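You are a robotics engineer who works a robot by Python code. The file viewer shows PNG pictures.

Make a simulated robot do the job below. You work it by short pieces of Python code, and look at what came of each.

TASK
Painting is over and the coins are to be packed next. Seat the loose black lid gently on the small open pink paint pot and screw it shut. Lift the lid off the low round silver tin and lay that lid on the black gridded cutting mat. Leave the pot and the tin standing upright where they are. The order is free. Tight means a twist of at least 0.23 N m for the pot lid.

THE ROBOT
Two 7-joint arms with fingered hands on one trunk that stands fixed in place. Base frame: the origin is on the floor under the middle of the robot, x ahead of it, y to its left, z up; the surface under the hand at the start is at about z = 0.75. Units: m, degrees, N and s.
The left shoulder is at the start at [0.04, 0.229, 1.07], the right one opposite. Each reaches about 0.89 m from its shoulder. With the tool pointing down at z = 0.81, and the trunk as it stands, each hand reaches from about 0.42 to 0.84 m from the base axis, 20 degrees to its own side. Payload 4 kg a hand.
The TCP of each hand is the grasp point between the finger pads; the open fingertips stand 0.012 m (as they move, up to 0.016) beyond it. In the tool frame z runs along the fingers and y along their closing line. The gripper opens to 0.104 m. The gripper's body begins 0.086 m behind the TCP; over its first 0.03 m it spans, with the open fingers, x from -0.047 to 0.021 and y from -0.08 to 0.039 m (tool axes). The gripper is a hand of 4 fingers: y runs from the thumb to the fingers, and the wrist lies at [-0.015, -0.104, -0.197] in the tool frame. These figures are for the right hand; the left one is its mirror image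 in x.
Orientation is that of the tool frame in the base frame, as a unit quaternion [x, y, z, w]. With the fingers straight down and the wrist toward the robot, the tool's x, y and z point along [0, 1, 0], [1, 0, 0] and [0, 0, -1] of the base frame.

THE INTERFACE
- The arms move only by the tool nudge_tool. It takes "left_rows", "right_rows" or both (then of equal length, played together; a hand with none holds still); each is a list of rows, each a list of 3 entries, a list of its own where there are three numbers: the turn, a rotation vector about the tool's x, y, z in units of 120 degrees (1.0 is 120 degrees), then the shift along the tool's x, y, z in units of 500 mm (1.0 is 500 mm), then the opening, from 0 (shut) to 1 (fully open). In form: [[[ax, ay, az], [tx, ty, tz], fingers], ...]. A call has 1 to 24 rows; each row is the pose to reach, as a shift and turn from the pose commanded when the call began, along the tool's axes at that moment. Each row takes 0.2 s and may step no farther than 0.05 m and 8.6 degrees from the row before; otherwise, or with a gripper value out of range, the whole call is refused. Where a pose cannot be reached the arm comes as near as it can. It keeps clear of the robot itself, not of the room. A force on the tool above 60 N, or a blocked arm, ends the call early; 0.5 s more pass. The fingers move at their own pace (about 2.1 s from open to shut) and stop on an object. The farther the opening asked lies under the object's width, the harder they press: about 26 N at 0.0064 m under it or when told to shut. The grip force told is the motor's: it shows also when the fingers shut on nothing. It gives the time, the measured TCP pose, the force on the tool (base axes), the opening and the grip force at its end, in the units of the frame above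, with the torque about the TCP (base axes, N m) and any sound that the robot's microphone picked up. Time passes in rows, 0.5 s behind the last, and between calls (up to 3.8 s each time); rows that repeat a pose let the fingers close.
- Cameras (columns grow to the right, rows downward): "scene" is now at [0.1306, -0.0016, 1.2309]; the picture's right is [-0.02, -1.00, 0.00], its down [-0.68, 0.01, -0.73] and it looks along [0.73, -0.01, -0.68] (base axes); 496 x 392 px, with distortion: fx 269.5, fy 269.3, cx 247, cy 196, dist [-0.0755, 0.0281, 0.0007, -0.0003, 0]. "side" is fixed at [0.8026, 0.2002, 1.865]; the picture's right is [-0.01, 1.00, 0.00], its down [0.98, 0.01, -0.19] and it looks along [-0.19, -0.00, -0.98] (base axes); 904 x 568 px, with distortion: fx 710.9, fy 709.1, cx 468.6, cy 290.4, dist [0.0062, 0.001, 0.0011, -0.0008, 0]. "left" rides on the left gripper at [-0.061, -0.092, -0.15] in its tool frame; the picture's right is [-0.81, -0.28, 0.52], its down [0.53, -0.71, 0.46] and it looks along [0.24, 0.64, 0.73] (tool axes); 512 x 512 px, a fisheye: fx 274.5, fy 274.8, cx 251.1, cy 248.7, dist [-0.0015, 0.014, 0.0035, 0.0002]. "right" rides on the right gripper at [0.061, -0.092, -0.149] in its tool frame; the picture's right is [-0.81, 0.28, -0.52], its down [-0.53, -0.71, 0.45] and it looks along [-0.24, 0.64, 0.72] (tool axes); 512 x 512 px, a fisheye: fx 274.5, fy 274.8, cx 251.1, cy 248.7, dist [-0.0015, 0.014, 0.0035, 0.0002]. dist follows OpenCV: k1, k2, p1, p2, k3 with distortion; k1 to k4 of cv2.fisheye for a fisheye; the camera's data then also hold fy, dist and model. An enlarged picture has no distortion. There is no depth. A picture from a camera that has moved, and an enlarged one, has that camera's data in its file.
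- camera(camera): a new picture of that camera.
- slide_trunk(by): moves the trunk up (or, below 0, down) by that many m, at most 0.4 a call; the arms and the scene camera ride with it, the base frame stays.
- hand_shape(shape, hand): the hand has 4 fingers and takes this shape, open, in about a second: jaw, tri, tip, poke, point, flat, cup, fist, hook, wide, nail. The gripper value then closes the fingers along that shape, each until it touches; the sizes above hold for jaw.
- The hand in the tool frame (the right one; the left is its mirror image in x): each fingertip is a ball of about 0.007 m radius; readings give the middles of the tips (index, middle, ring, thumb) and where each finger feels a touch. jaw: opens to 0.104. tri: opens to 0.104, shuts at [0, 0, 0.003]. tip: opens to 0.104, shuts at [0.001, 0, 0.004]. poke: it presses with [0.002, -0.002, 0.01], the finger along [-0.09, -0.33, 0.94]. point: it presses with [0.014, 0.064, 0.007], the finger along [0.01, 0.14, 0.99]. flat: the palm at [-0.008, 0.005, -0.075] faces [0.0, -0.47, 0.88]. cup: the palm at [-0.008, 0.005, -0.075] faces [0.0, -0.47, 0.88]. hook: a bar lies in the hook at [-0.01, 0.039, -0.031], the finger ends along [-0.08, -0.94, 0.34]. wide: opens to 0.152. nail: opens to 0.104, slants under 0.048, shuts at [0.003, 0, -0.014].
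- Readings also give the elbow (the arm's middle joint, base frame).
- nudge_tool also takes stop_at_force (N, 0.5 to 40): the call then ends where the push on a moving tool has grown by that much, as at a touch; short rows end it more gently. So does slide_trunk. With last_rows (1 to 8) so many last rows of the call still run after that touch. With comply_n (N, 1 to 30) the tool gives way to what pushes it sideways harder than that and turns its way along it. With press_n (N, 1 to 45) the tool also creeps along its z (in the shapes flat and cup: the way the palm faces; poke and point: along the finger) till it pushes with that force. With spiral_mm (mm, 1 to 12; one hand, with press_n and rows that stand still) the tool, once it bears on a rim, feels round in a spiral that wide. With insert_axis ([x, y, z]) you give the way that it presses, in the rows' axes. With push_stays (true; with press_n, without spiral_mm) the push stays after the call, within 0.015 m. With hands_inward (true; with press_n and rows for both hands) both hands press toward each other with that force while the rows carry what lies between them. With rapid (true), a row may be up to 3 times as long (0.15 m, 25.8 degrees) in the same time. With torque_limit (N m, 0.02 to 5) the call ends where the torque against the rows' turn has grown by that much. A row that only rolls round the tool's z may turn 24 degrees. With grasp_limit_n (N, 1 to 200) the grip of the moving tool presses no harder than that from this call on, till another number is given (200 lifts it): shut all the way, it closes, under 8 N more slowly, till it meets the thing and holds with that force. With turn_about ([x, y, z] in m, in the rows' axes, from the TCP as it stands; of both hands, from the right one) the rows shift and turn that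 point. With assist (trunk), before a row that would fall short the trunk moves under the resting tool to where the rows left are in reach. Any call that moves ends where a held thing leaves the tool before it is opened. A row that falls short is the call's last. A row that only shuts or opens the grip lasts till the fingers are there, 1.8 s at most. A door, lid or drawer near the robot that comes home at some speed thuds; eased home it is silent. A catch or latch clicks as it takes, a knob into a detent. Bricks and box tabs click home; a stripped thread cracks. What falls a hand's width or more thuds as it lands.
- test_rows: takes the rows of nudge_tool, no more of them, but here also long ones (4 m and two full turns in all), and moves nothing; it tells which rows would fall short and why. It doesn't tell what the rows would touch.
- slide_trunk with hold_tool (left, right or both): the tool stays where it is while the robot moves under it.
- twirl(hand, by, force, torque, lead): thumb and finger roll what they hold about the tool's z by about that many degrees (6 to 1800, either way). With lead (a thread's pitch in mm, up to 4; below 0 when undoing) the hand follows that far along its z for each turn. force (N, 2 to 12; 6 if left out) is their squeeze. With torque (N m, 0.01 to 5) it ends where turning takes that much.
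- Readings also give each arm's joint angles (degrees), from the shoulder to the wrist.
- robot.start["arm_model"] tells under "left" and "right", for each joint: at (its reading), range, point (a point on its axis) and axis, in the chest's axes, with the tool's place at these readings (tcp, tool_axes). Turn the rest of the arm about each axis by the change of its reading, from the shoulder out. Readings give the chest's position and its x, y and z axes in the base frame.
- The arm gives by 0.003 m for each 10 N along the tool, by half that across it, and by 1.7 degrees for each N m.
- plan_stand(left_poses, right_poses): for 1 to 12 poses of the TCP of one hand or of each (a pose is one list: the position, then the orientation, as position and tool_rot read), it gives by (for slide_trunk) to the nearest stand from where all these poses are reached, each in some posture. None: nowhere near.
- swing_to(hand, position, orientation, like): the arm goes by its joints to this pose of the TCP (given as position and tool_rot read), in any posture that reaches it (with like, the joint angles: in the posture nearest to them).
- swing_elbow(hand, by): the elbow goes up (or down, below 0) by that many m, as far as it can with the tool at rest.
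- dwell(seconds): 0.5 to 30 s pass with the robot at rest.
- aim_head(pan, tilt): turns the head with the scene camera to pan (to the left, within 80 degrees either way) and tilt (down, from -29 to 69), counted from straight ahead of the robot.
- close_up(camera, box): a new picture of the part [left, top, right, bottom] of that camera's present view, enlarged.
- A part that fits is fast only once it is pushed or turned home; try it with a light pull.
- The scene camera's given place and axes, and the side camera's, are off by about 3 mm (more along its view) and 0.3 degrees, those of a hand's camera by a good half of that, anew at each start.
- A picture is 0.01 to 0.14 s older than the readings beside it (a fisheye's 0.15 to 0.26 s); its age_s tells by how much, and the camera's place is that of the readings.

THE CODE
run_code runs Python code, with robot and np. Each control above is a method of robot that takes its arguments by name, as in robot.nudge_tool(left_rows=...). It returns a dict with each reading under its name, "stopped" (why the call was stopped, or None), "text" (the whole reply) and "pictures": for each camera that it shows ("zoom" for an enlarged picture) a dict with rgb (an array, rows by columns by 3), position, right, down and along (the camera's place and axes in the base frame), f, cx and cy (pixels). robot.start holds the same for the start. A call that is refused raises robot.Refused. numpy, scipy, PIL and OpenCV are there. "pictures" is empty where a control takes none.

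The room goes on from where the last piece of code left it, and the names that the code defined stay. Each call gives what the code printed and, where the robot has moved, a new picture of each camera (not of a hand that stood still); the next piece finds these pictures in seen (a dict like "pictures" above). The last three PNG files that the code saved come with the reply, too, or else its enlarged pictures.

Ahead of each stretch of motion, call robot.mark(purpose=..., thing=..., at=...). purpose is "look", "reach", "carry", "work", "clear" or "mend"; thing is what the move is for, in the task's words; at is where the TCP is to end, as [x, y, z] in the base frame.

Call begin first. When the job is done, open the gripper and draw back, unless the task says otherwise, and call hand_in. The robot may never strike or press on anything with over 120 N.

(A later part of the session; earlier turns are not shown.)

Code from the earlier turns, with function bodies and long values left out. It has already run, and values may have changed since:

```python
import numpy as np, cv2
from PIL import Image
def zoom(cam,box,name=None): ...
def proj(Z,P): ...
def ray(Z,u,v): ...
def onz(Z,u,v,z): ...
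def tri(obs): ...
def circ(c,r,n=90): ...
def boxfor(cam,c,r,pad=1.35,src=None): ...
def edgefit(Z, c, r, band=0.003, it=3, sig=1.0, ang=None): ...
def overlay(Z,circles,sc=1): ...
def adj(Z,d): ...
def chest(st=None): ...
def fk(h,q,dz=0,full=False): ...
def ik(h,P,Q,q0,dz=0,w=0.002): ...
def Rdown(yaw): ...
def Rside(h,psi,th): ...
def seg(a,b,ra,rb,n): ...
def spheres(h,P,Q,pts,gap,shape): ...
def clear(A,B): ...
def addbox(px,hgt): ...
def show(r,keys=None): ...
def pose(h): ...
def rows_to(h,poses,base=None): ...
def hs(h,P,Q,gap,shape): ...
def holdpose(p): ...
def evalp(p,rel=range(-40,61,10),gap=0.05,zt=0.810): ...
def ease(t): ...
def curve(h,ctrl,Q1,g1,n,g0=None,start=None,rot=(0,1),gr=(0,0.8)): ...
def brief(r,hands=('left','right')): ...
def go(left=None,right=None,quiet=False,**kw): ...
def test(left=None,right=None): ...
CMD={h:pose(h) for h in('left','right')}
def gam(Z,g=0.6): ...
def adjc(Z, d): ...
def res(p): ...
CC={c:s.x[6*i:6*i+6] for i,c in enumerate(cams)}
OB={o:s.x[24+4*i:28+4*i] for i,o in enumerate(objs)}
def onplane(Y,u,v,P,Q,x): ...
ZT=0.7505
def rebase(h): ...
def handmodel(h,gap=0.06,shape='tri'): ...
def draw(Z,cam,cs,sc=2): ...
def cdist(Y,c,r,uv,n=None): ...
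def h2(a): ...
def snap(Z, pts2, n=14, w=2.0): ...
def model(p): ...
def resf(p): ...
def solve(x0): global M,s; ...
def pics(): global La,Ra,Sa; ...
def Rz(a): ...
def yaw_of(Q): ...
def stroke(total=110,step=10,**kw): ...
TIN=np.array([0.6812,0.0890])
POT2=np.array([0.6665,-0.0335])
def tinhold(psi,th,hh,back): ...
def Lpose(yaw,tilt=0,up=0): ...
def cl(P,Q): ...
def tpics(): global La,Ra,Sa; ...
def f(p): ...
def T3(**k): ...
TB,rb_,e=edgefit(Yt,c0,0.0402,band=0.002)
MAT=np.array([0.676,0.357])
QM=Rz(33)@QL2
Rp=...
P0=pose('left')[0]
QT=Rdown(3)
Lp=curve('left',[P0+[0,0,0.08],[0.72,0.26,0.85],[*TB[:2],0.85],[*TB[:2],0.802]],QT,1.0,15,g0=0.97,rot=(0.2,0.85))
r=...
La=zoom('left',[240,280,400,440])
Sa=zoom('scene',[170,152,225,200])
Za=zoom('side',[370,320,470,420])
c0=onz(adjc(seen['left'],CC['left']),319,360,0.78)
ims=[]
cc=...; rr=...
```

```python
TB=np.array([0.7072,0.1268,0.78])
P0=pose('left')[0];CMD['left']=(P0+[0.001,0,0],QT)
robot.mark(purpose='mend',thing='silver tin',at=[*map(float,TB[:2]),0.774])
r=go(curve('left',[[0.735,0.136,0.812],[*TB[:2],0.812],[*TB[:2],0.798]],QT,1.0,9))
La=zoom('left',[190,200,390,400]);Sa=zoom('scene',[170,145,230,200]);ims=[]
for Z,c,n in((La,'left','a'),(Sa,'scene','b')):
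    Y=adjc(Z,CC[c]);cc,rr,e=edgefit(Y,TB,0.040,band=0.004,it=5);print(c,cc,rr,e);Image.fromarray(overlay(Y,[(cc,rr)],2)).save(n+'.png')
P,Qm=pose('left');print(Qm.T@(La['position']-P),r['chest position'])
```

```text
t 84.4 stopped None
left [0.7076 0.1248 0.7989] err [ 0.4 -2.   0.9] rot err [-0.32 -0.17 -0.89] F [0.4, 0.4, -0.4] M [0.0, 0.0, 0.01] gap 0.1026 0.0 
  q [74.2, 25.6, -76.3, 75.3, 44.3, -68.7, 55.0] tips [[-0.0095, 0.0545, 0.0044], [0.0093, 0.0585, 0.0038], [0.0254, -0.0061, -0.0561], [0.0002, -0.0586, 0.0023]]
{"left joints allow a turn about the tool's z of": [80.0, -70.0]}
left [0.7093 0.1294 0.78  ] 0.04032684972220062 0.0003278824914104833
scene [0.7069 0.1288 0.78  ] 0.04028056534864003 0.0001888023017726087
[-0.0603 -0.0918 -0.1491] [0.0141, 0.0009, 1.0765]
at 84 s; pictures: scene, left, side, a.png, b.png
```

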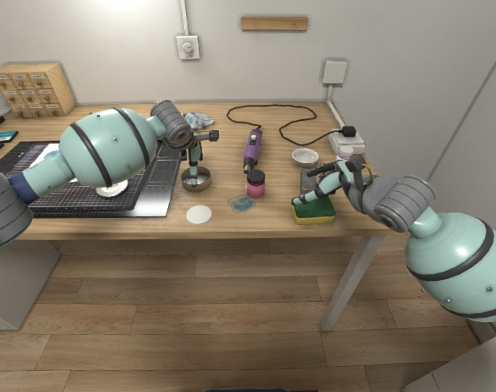

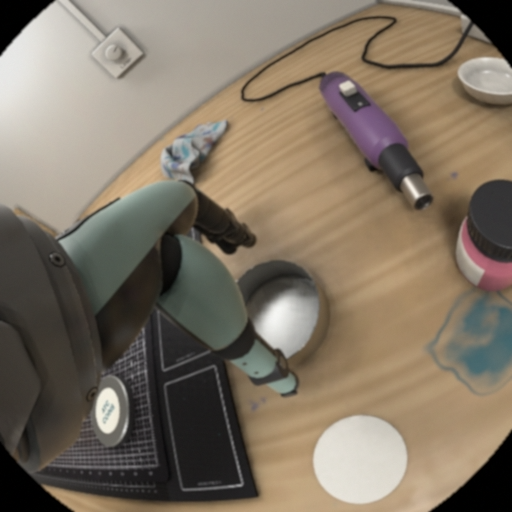

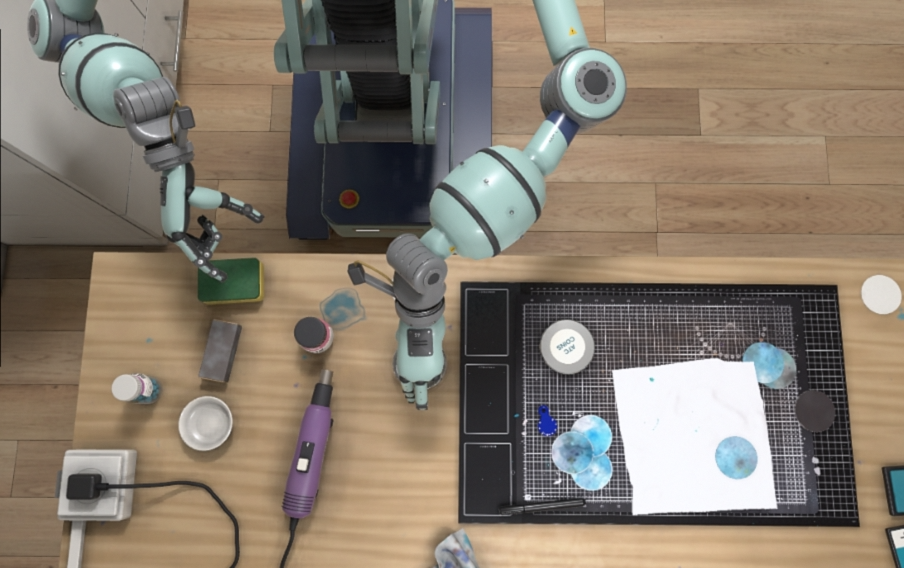

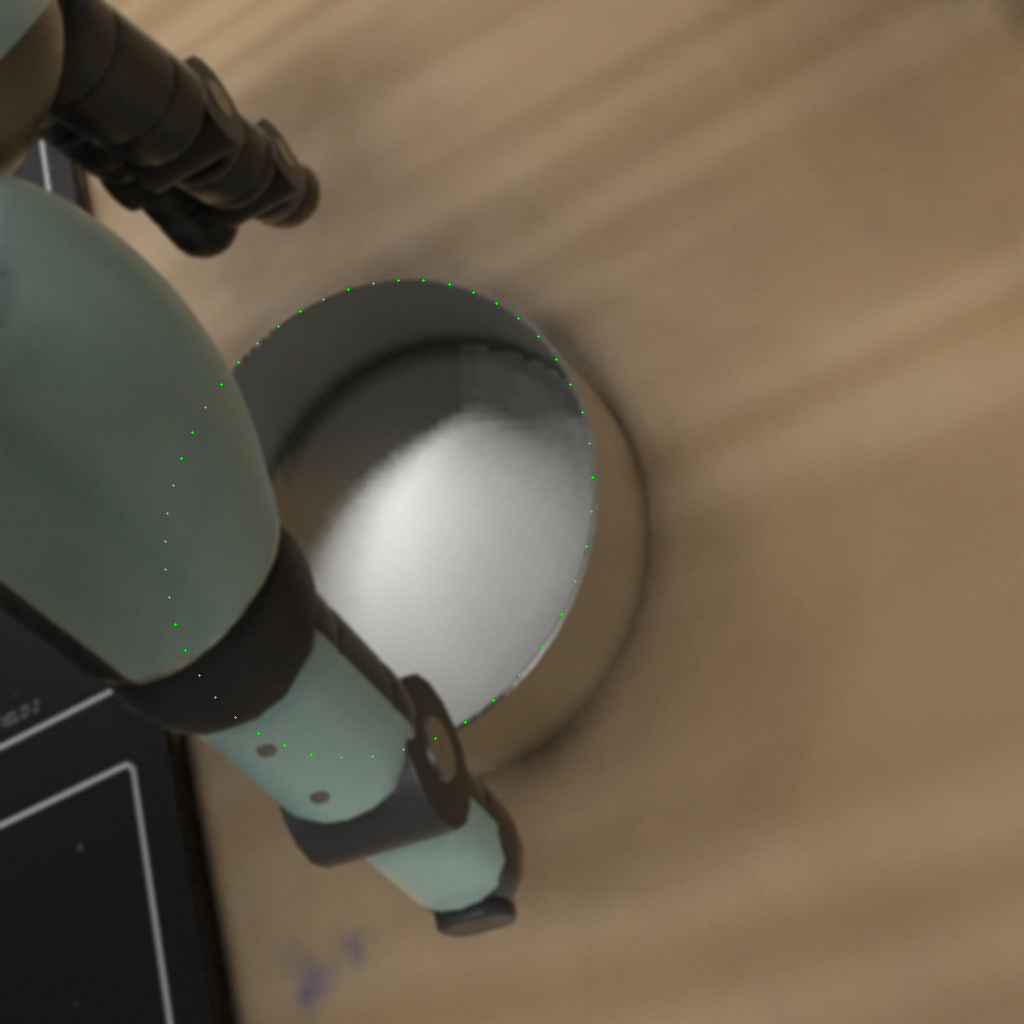

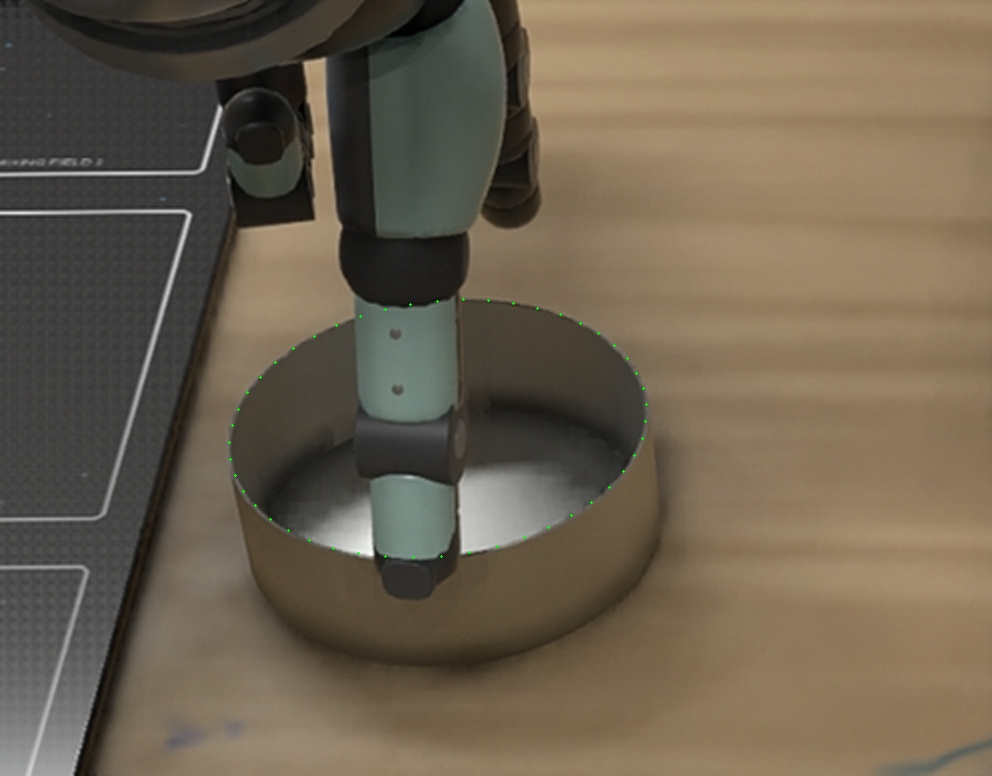

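```python
P0=CMD['left'][0];Pg=P0+[0.0005,0.0036,-0.024]
rows=curve('left',[P0+[0.0005,0.0036,-0.008],Pg],QT,0.92,6)+[(Pg,QT,0.65),(Pg,QT,0.65)]
r=go(rows,grasp_limit_n=6)
La=zoom('left',[190,180,390,400],'a.png');Sa=zoom('scene',[170,150,230,200],'b.png')
```

```text
t 87.3 stopped None
left [0.7071 0.1299 0.7734] err [-0.6 -0.5 -0.6] rot err [-0.07 -0.25 -0.89] F [0.4, -0.2, -0.6] M [0.0, 0.0, -0.01] gap 0.0785 6.8 
  q [72.0, 25.5, -76.6, 74.1, 42.7, -66.4, 55.2] tips [[-0.009, 0.0469, 0.0045], [0.0101, 0.0467, 0.0035], [0.0248, -0.0071, -0.0624], [0.0003, -0.0449, 0.0023]]
{'left_mean force': [0.01, -0.02, -0.07], 'left_touch': [[-0.0085, 0.0409, 0.0047], [0.0081, 0.0416, 0.0045], None, [-0.0008, -0.0383, 0.0028]], 'right_mean force': [0.16, -0.19, 0.03], "left joints allow a turn about the tool's z of": [70.0, -70.0]}
at 87 s; pictures: scene, left, side, a.png, b.png
```

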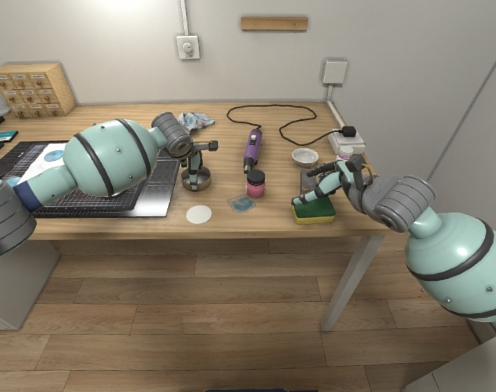

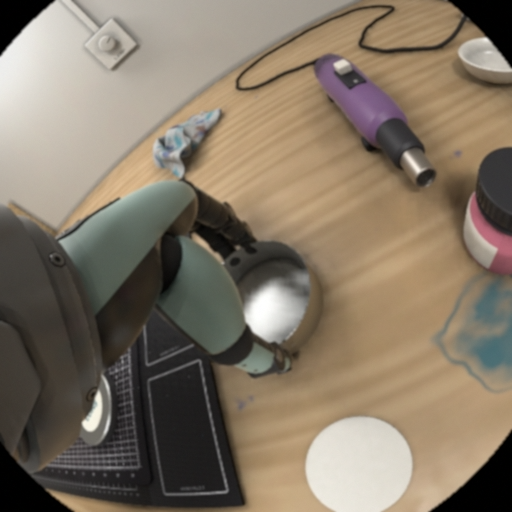

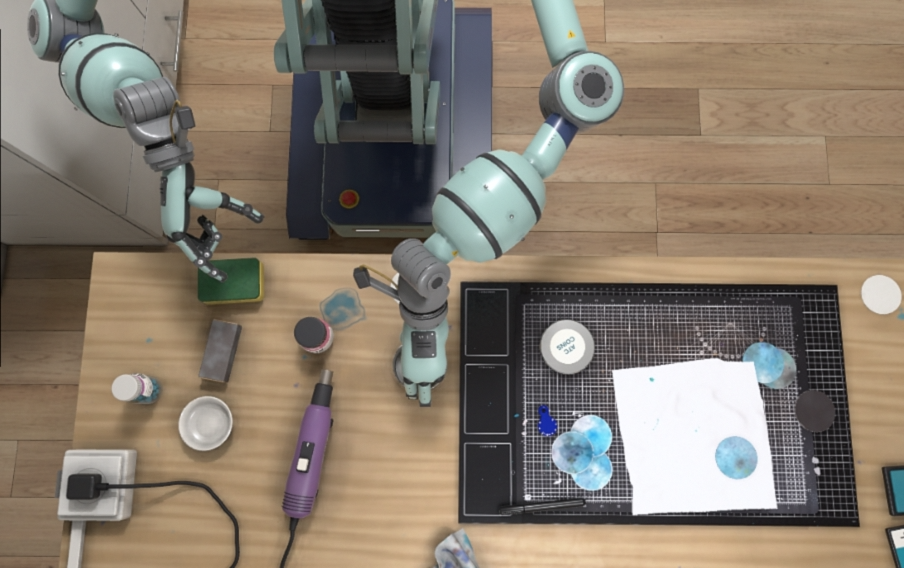

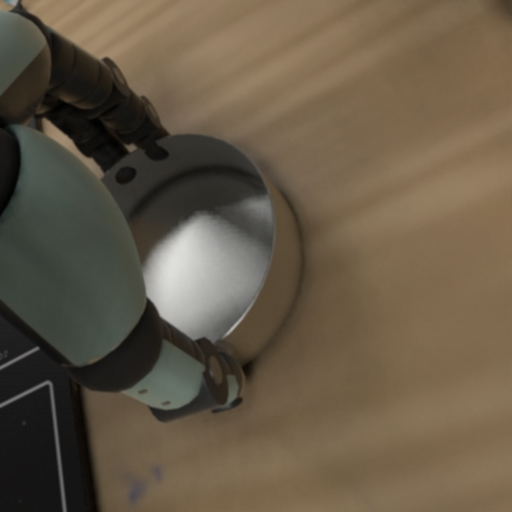

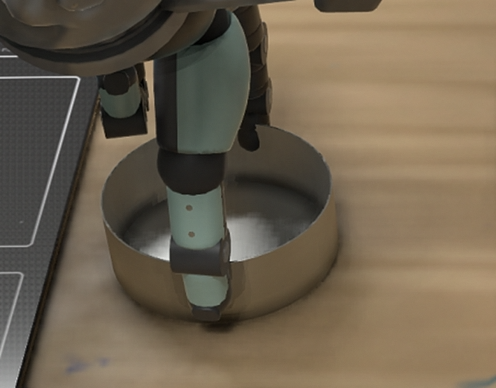

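```python
Pe=Pg+[-0.027,-0.0402,0]
robot.mark(purpose='mend',thing='silver tin',at=list(map(float,Pe)))
r=go(curve('left',[Pg+[0,0,0.014],Pe+[0,0,0.014],Pe+[0,0,0.003]],QT,0.65,9))
if not r['stopped']:
    r=go([(Pe+[0,0,z/1000],QT,0.65) for z in(2,1,0.2,-0.6,-1.3)],stop_at_force=2)
La=zoom('left',[190,180,390,400],'a.png');Sa=zoom('scene',[180,155,245,205]);Y=adjc(Sa,CC['scene'])
cc,rr,e=edgefit(Y,[*TIN,0.78],0.040,band=0.004,it=5);print(cc,rr,e);Image.fromarray(overlay(Y,[([*TIN,ZT],0.0405),([*TIN,0.78],0.0405)],2)).save('b.png')
```

```text
t 89.4 stopped None
left [0.6801 0.0896 0.7758] err [-0.6 -0.6 -1.2] rot err [-0.15 -0.33 -0.89] F [-0.5, -0.2, -0.5] M [0.0, 0.0, 0.01] gap 0.0774 6.2 
  q [72.2, 23.8, -78.5, 80.1, 40.4, -71.0, 62.0] tips [[-0.0082, 0.0477, 0.004], [0.0101, 0.0467, 0.0035], [0.0246, -0.0044, -0.0645], [0.0003, -0.0449, 0.0023]]
{'left_touch': [[-0.0066, 0.0408, 0.0037], [0.0081, 0.0403, 0.0042], None, [-0.0011, -0.0385, 0.0026]], "left joints allow a turn about the tool's z of": [90.0, -70.0]}
t 90.7 stopped None
left [0.6806 0.0889 0.7746] err [-0.1 -1.3  1.9] rot err [-0.23 -0.41 -0.89] F [0.1, -0.4, 1.9] M [-0.01, 0.04, -0.01] gap 0.0773 6.3 
  q [71.9, 23.7, -78.5, 79.6, 40.2, -70.6, 61.9] tips [[-0.0077, 0.046, 0.004], [0.0101, 0.0467, 0.0035], [0.0246, -0.0044, -0.0645], [0.0003, -0.0449, 0.0023]]
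{'left_touch': [[-0.007, 0.0409, 0.0047], [0.0082, 0.0414, 0.0044], None, [-0.0016, -0.0387, 0.0023]], "left joints allow a turn about the tool's z of": [90.0, -70.0]}
[0.6823 0.0892 0.78  ] 0.04031066669295092 0.0001766824371975638
at 91 s; pictures: scene, left, side, a.png, b.png
```

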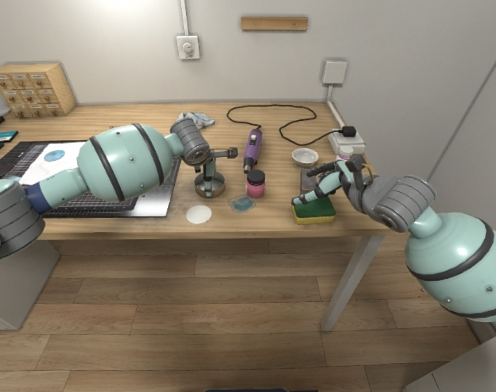

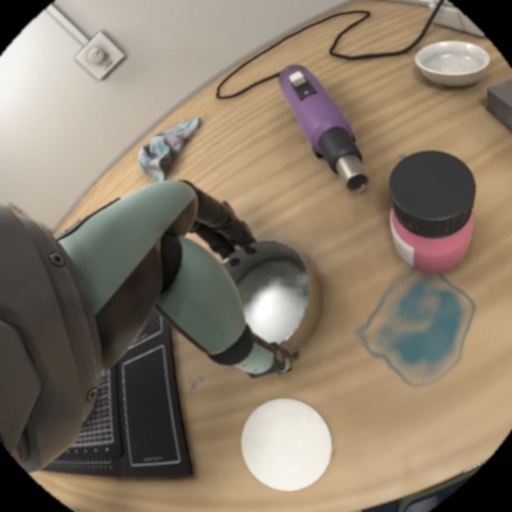

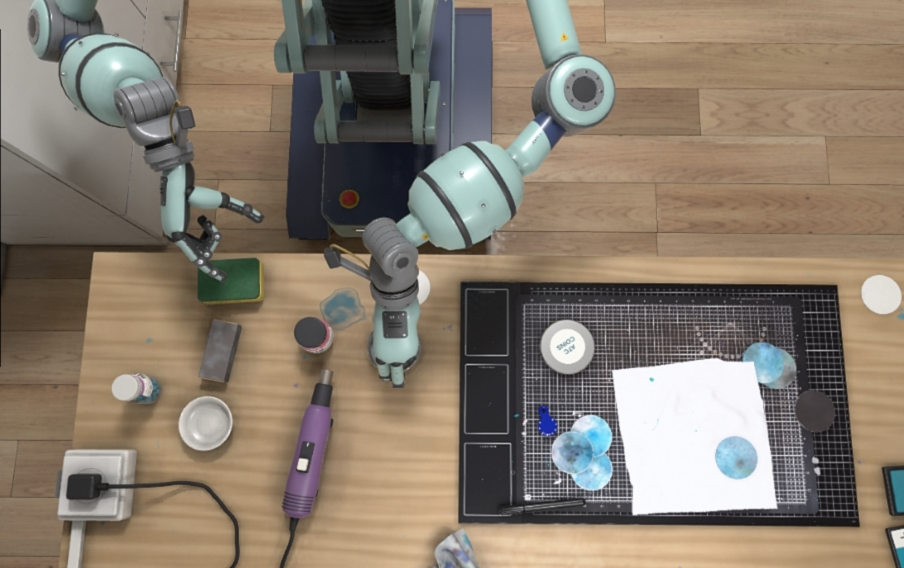

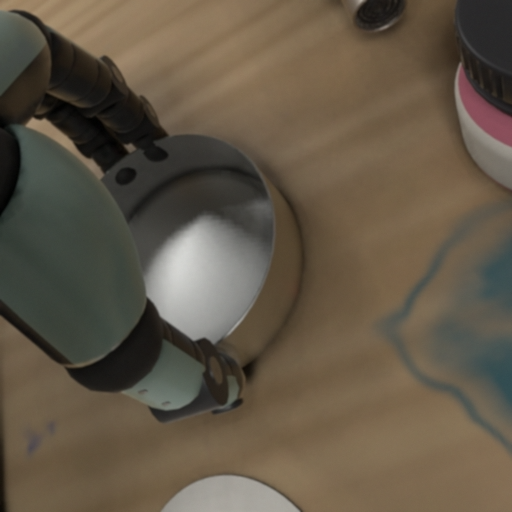

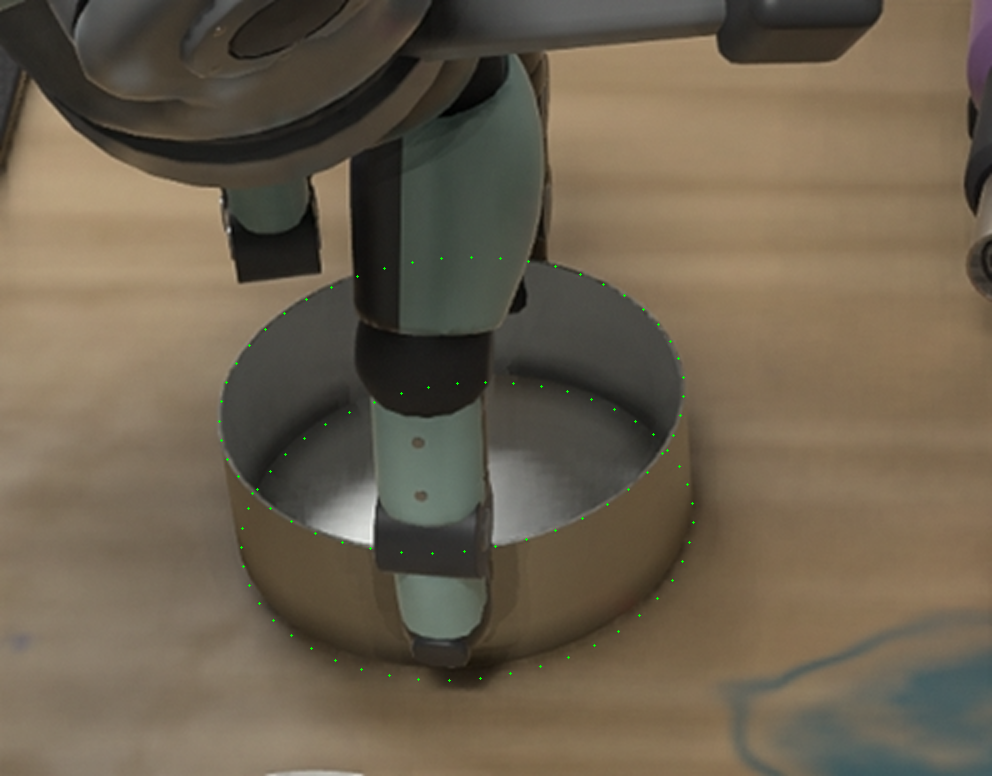

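```python
P0=CMD['left'][0];Pend=np.array([0.63,0.19,0.89])
robot.mark(purpose='clear',thing='silver tin',at=list(map(float,Pend)))
r=go([(P0,QT,1.0)])
r=go(curve('left',[P0+[0,0,0.09],P0+[0,0.01,0.11],Pend],QT,1.0,12))
Zf=zoom('side',[280,250,460,400]);Sa=zoom('scene',[180,155,280,225])
Y=adjc(Zf,CC['side']);cc,rr,e=edgefit(Y,[*TIN,0.78],0.040,band=0.003,it=4);print('tin',cc,rr,'first',OB['label'][:2])
cc,rr,e=edgefit(Y,[*POT2,0.8095],0.0228,band=0.002,it=4);print('pot lid',cc,rr,'first',OB['pot'][:2])
Image.fromarray(Zf['rgb']).save('a.png');Image.fromarray(cv2.resize(gam(Sa,0.8)['rgb'],None,fx=2,fy=2,interpolation=cv2.INTER_CUBIC)).save('b.png')
now=robot.camera(camera='side')['pictures']['side']['rgb'];old=robot.start['pictures']['side']['rgb']
Image.fromarray(np.vstack([old[240:],now[240:],np.clip(abs(now.astype(int)-old)*3,0,255).astype(np.uint8)[240:]])).save('c.png')
```

```text
t 95.8 stopped None
left [0.6807 0.0888 0.7741] err [ 0.  -1.4  1.4] rot err [-0.23 -0.41 -0.89] F [0.3, 0.9, 0.3] M [0.0, 0.01, 0.0] gap 0.0984 0.0 
  q [71.9, 23.7, -78.5, 79.7, 40.1, -70.6, 62.0] tips [[-0.0092, 0.0582, 0.003], [0.0091, 0.058, 0.0044], [0.025, -0.0064, -0.0557], [-0.0004, -0.0589, 0.0024]]
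{'left_mean force': [0.07, 0.05, 0.1], 'right_mean force': [0.13, -0.05, -0.09], "left joints allow a turn about the tool's z of": [90.0, -70.0]}
t 98.7 stopped None
left [0.6301 0.189  0.8898] err [ 0.1 -1.  -0.2] rot err [-0.23 -0.41 -0.89] F [0.4, 0.2, 0.0] M [0.01, -0.01, -0.01] gap 0.0984 0.0 
  q [79.6, 42.6, -72.4, 100.2, 52.3, -80.5, 57.4] tips [[-0.0092, 0.0582, 0.003], [0.0091, 0.058, 0.0044], [0.025, -0.0064, -0.0557], [-0.0004, -0.0589, 0.0024]]
{"left joints allow a turn about the tool's z of": [130.0, -130.0]}
tin [0.6841 0.0896 0.78  ] 0.040371072470741856 first [0.6806 0.09  ]
pot lid [ 0.6663 -0.0329  0.8095] 0.0237390042658295 first [ 0.6687 -0.0317]
at 99 s; pictures: scene, left, side, a.png, b.png, c.png
```

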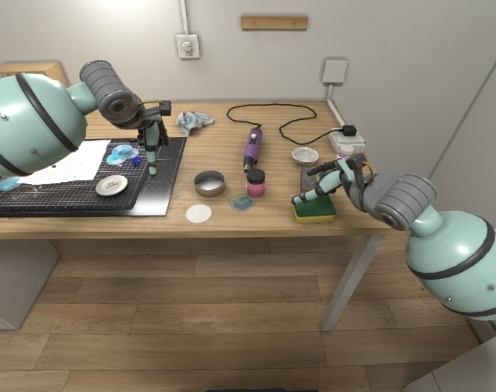

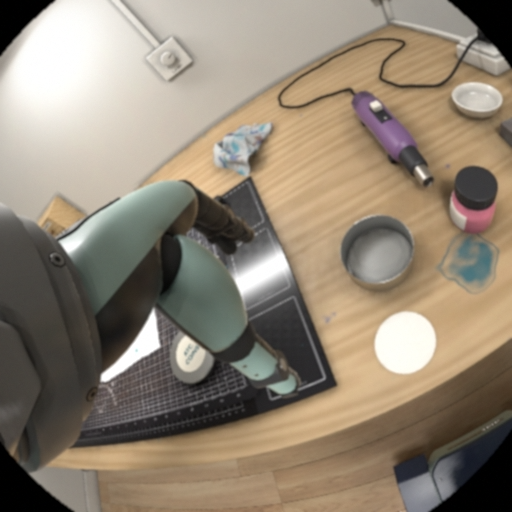

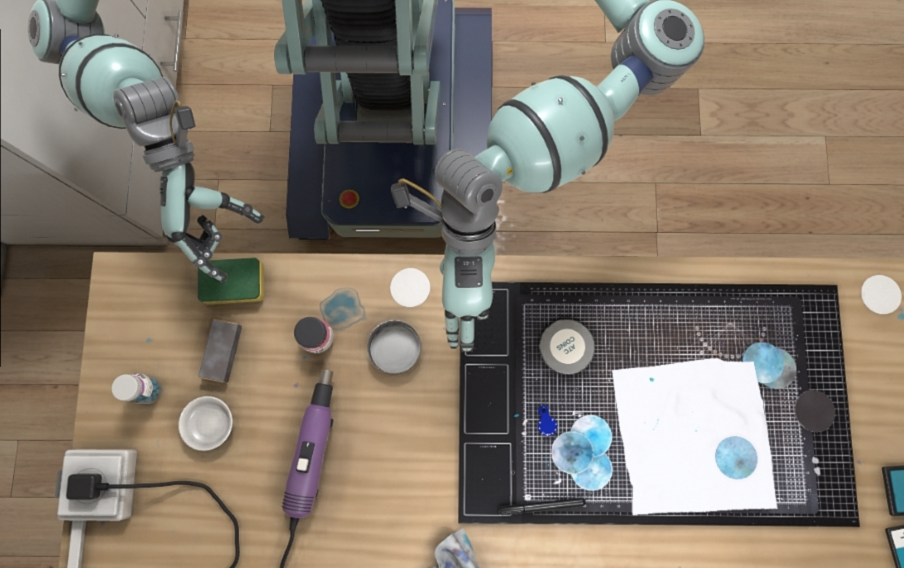

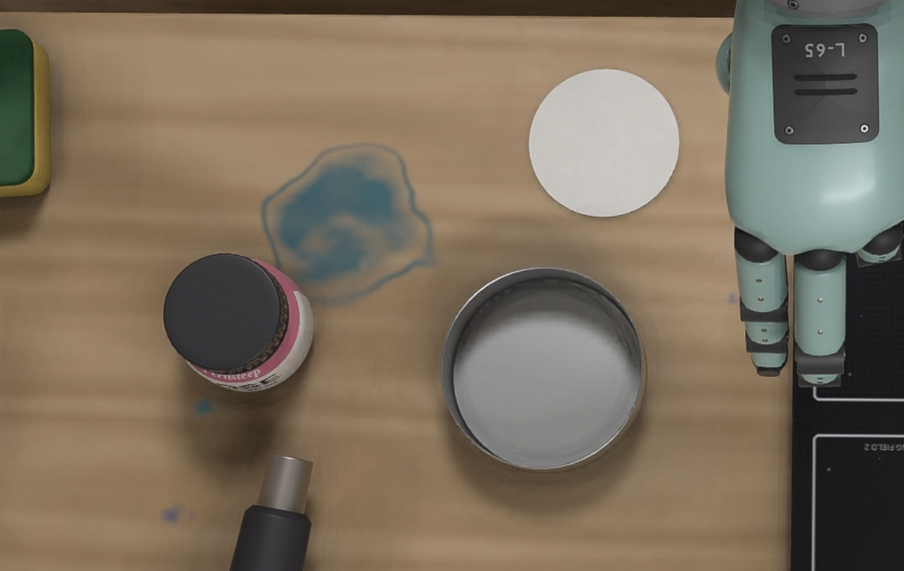

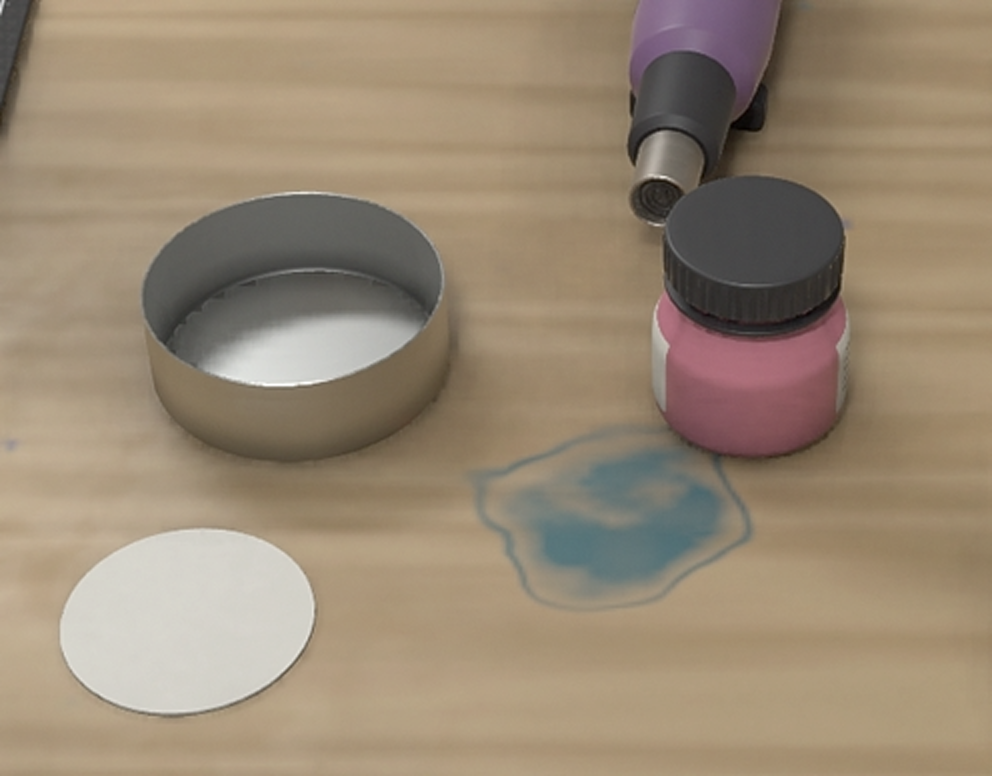

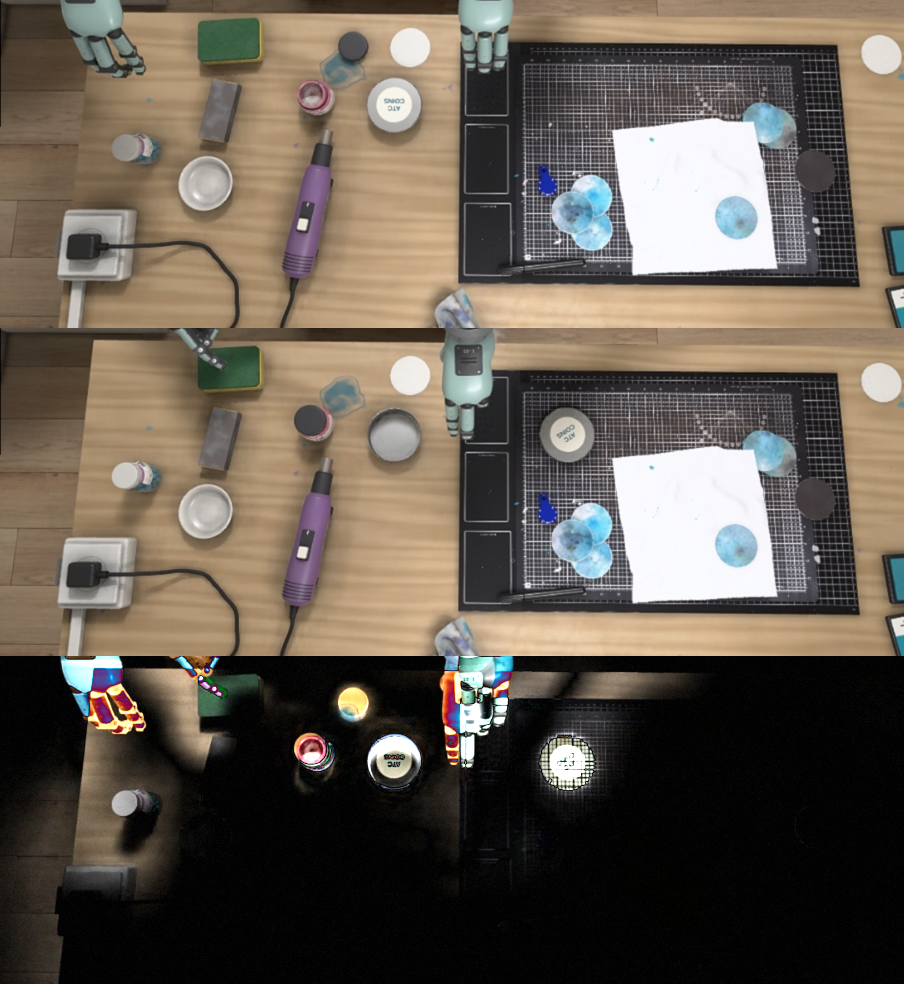

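Request:
hand_in()

```text
Handed in.
```

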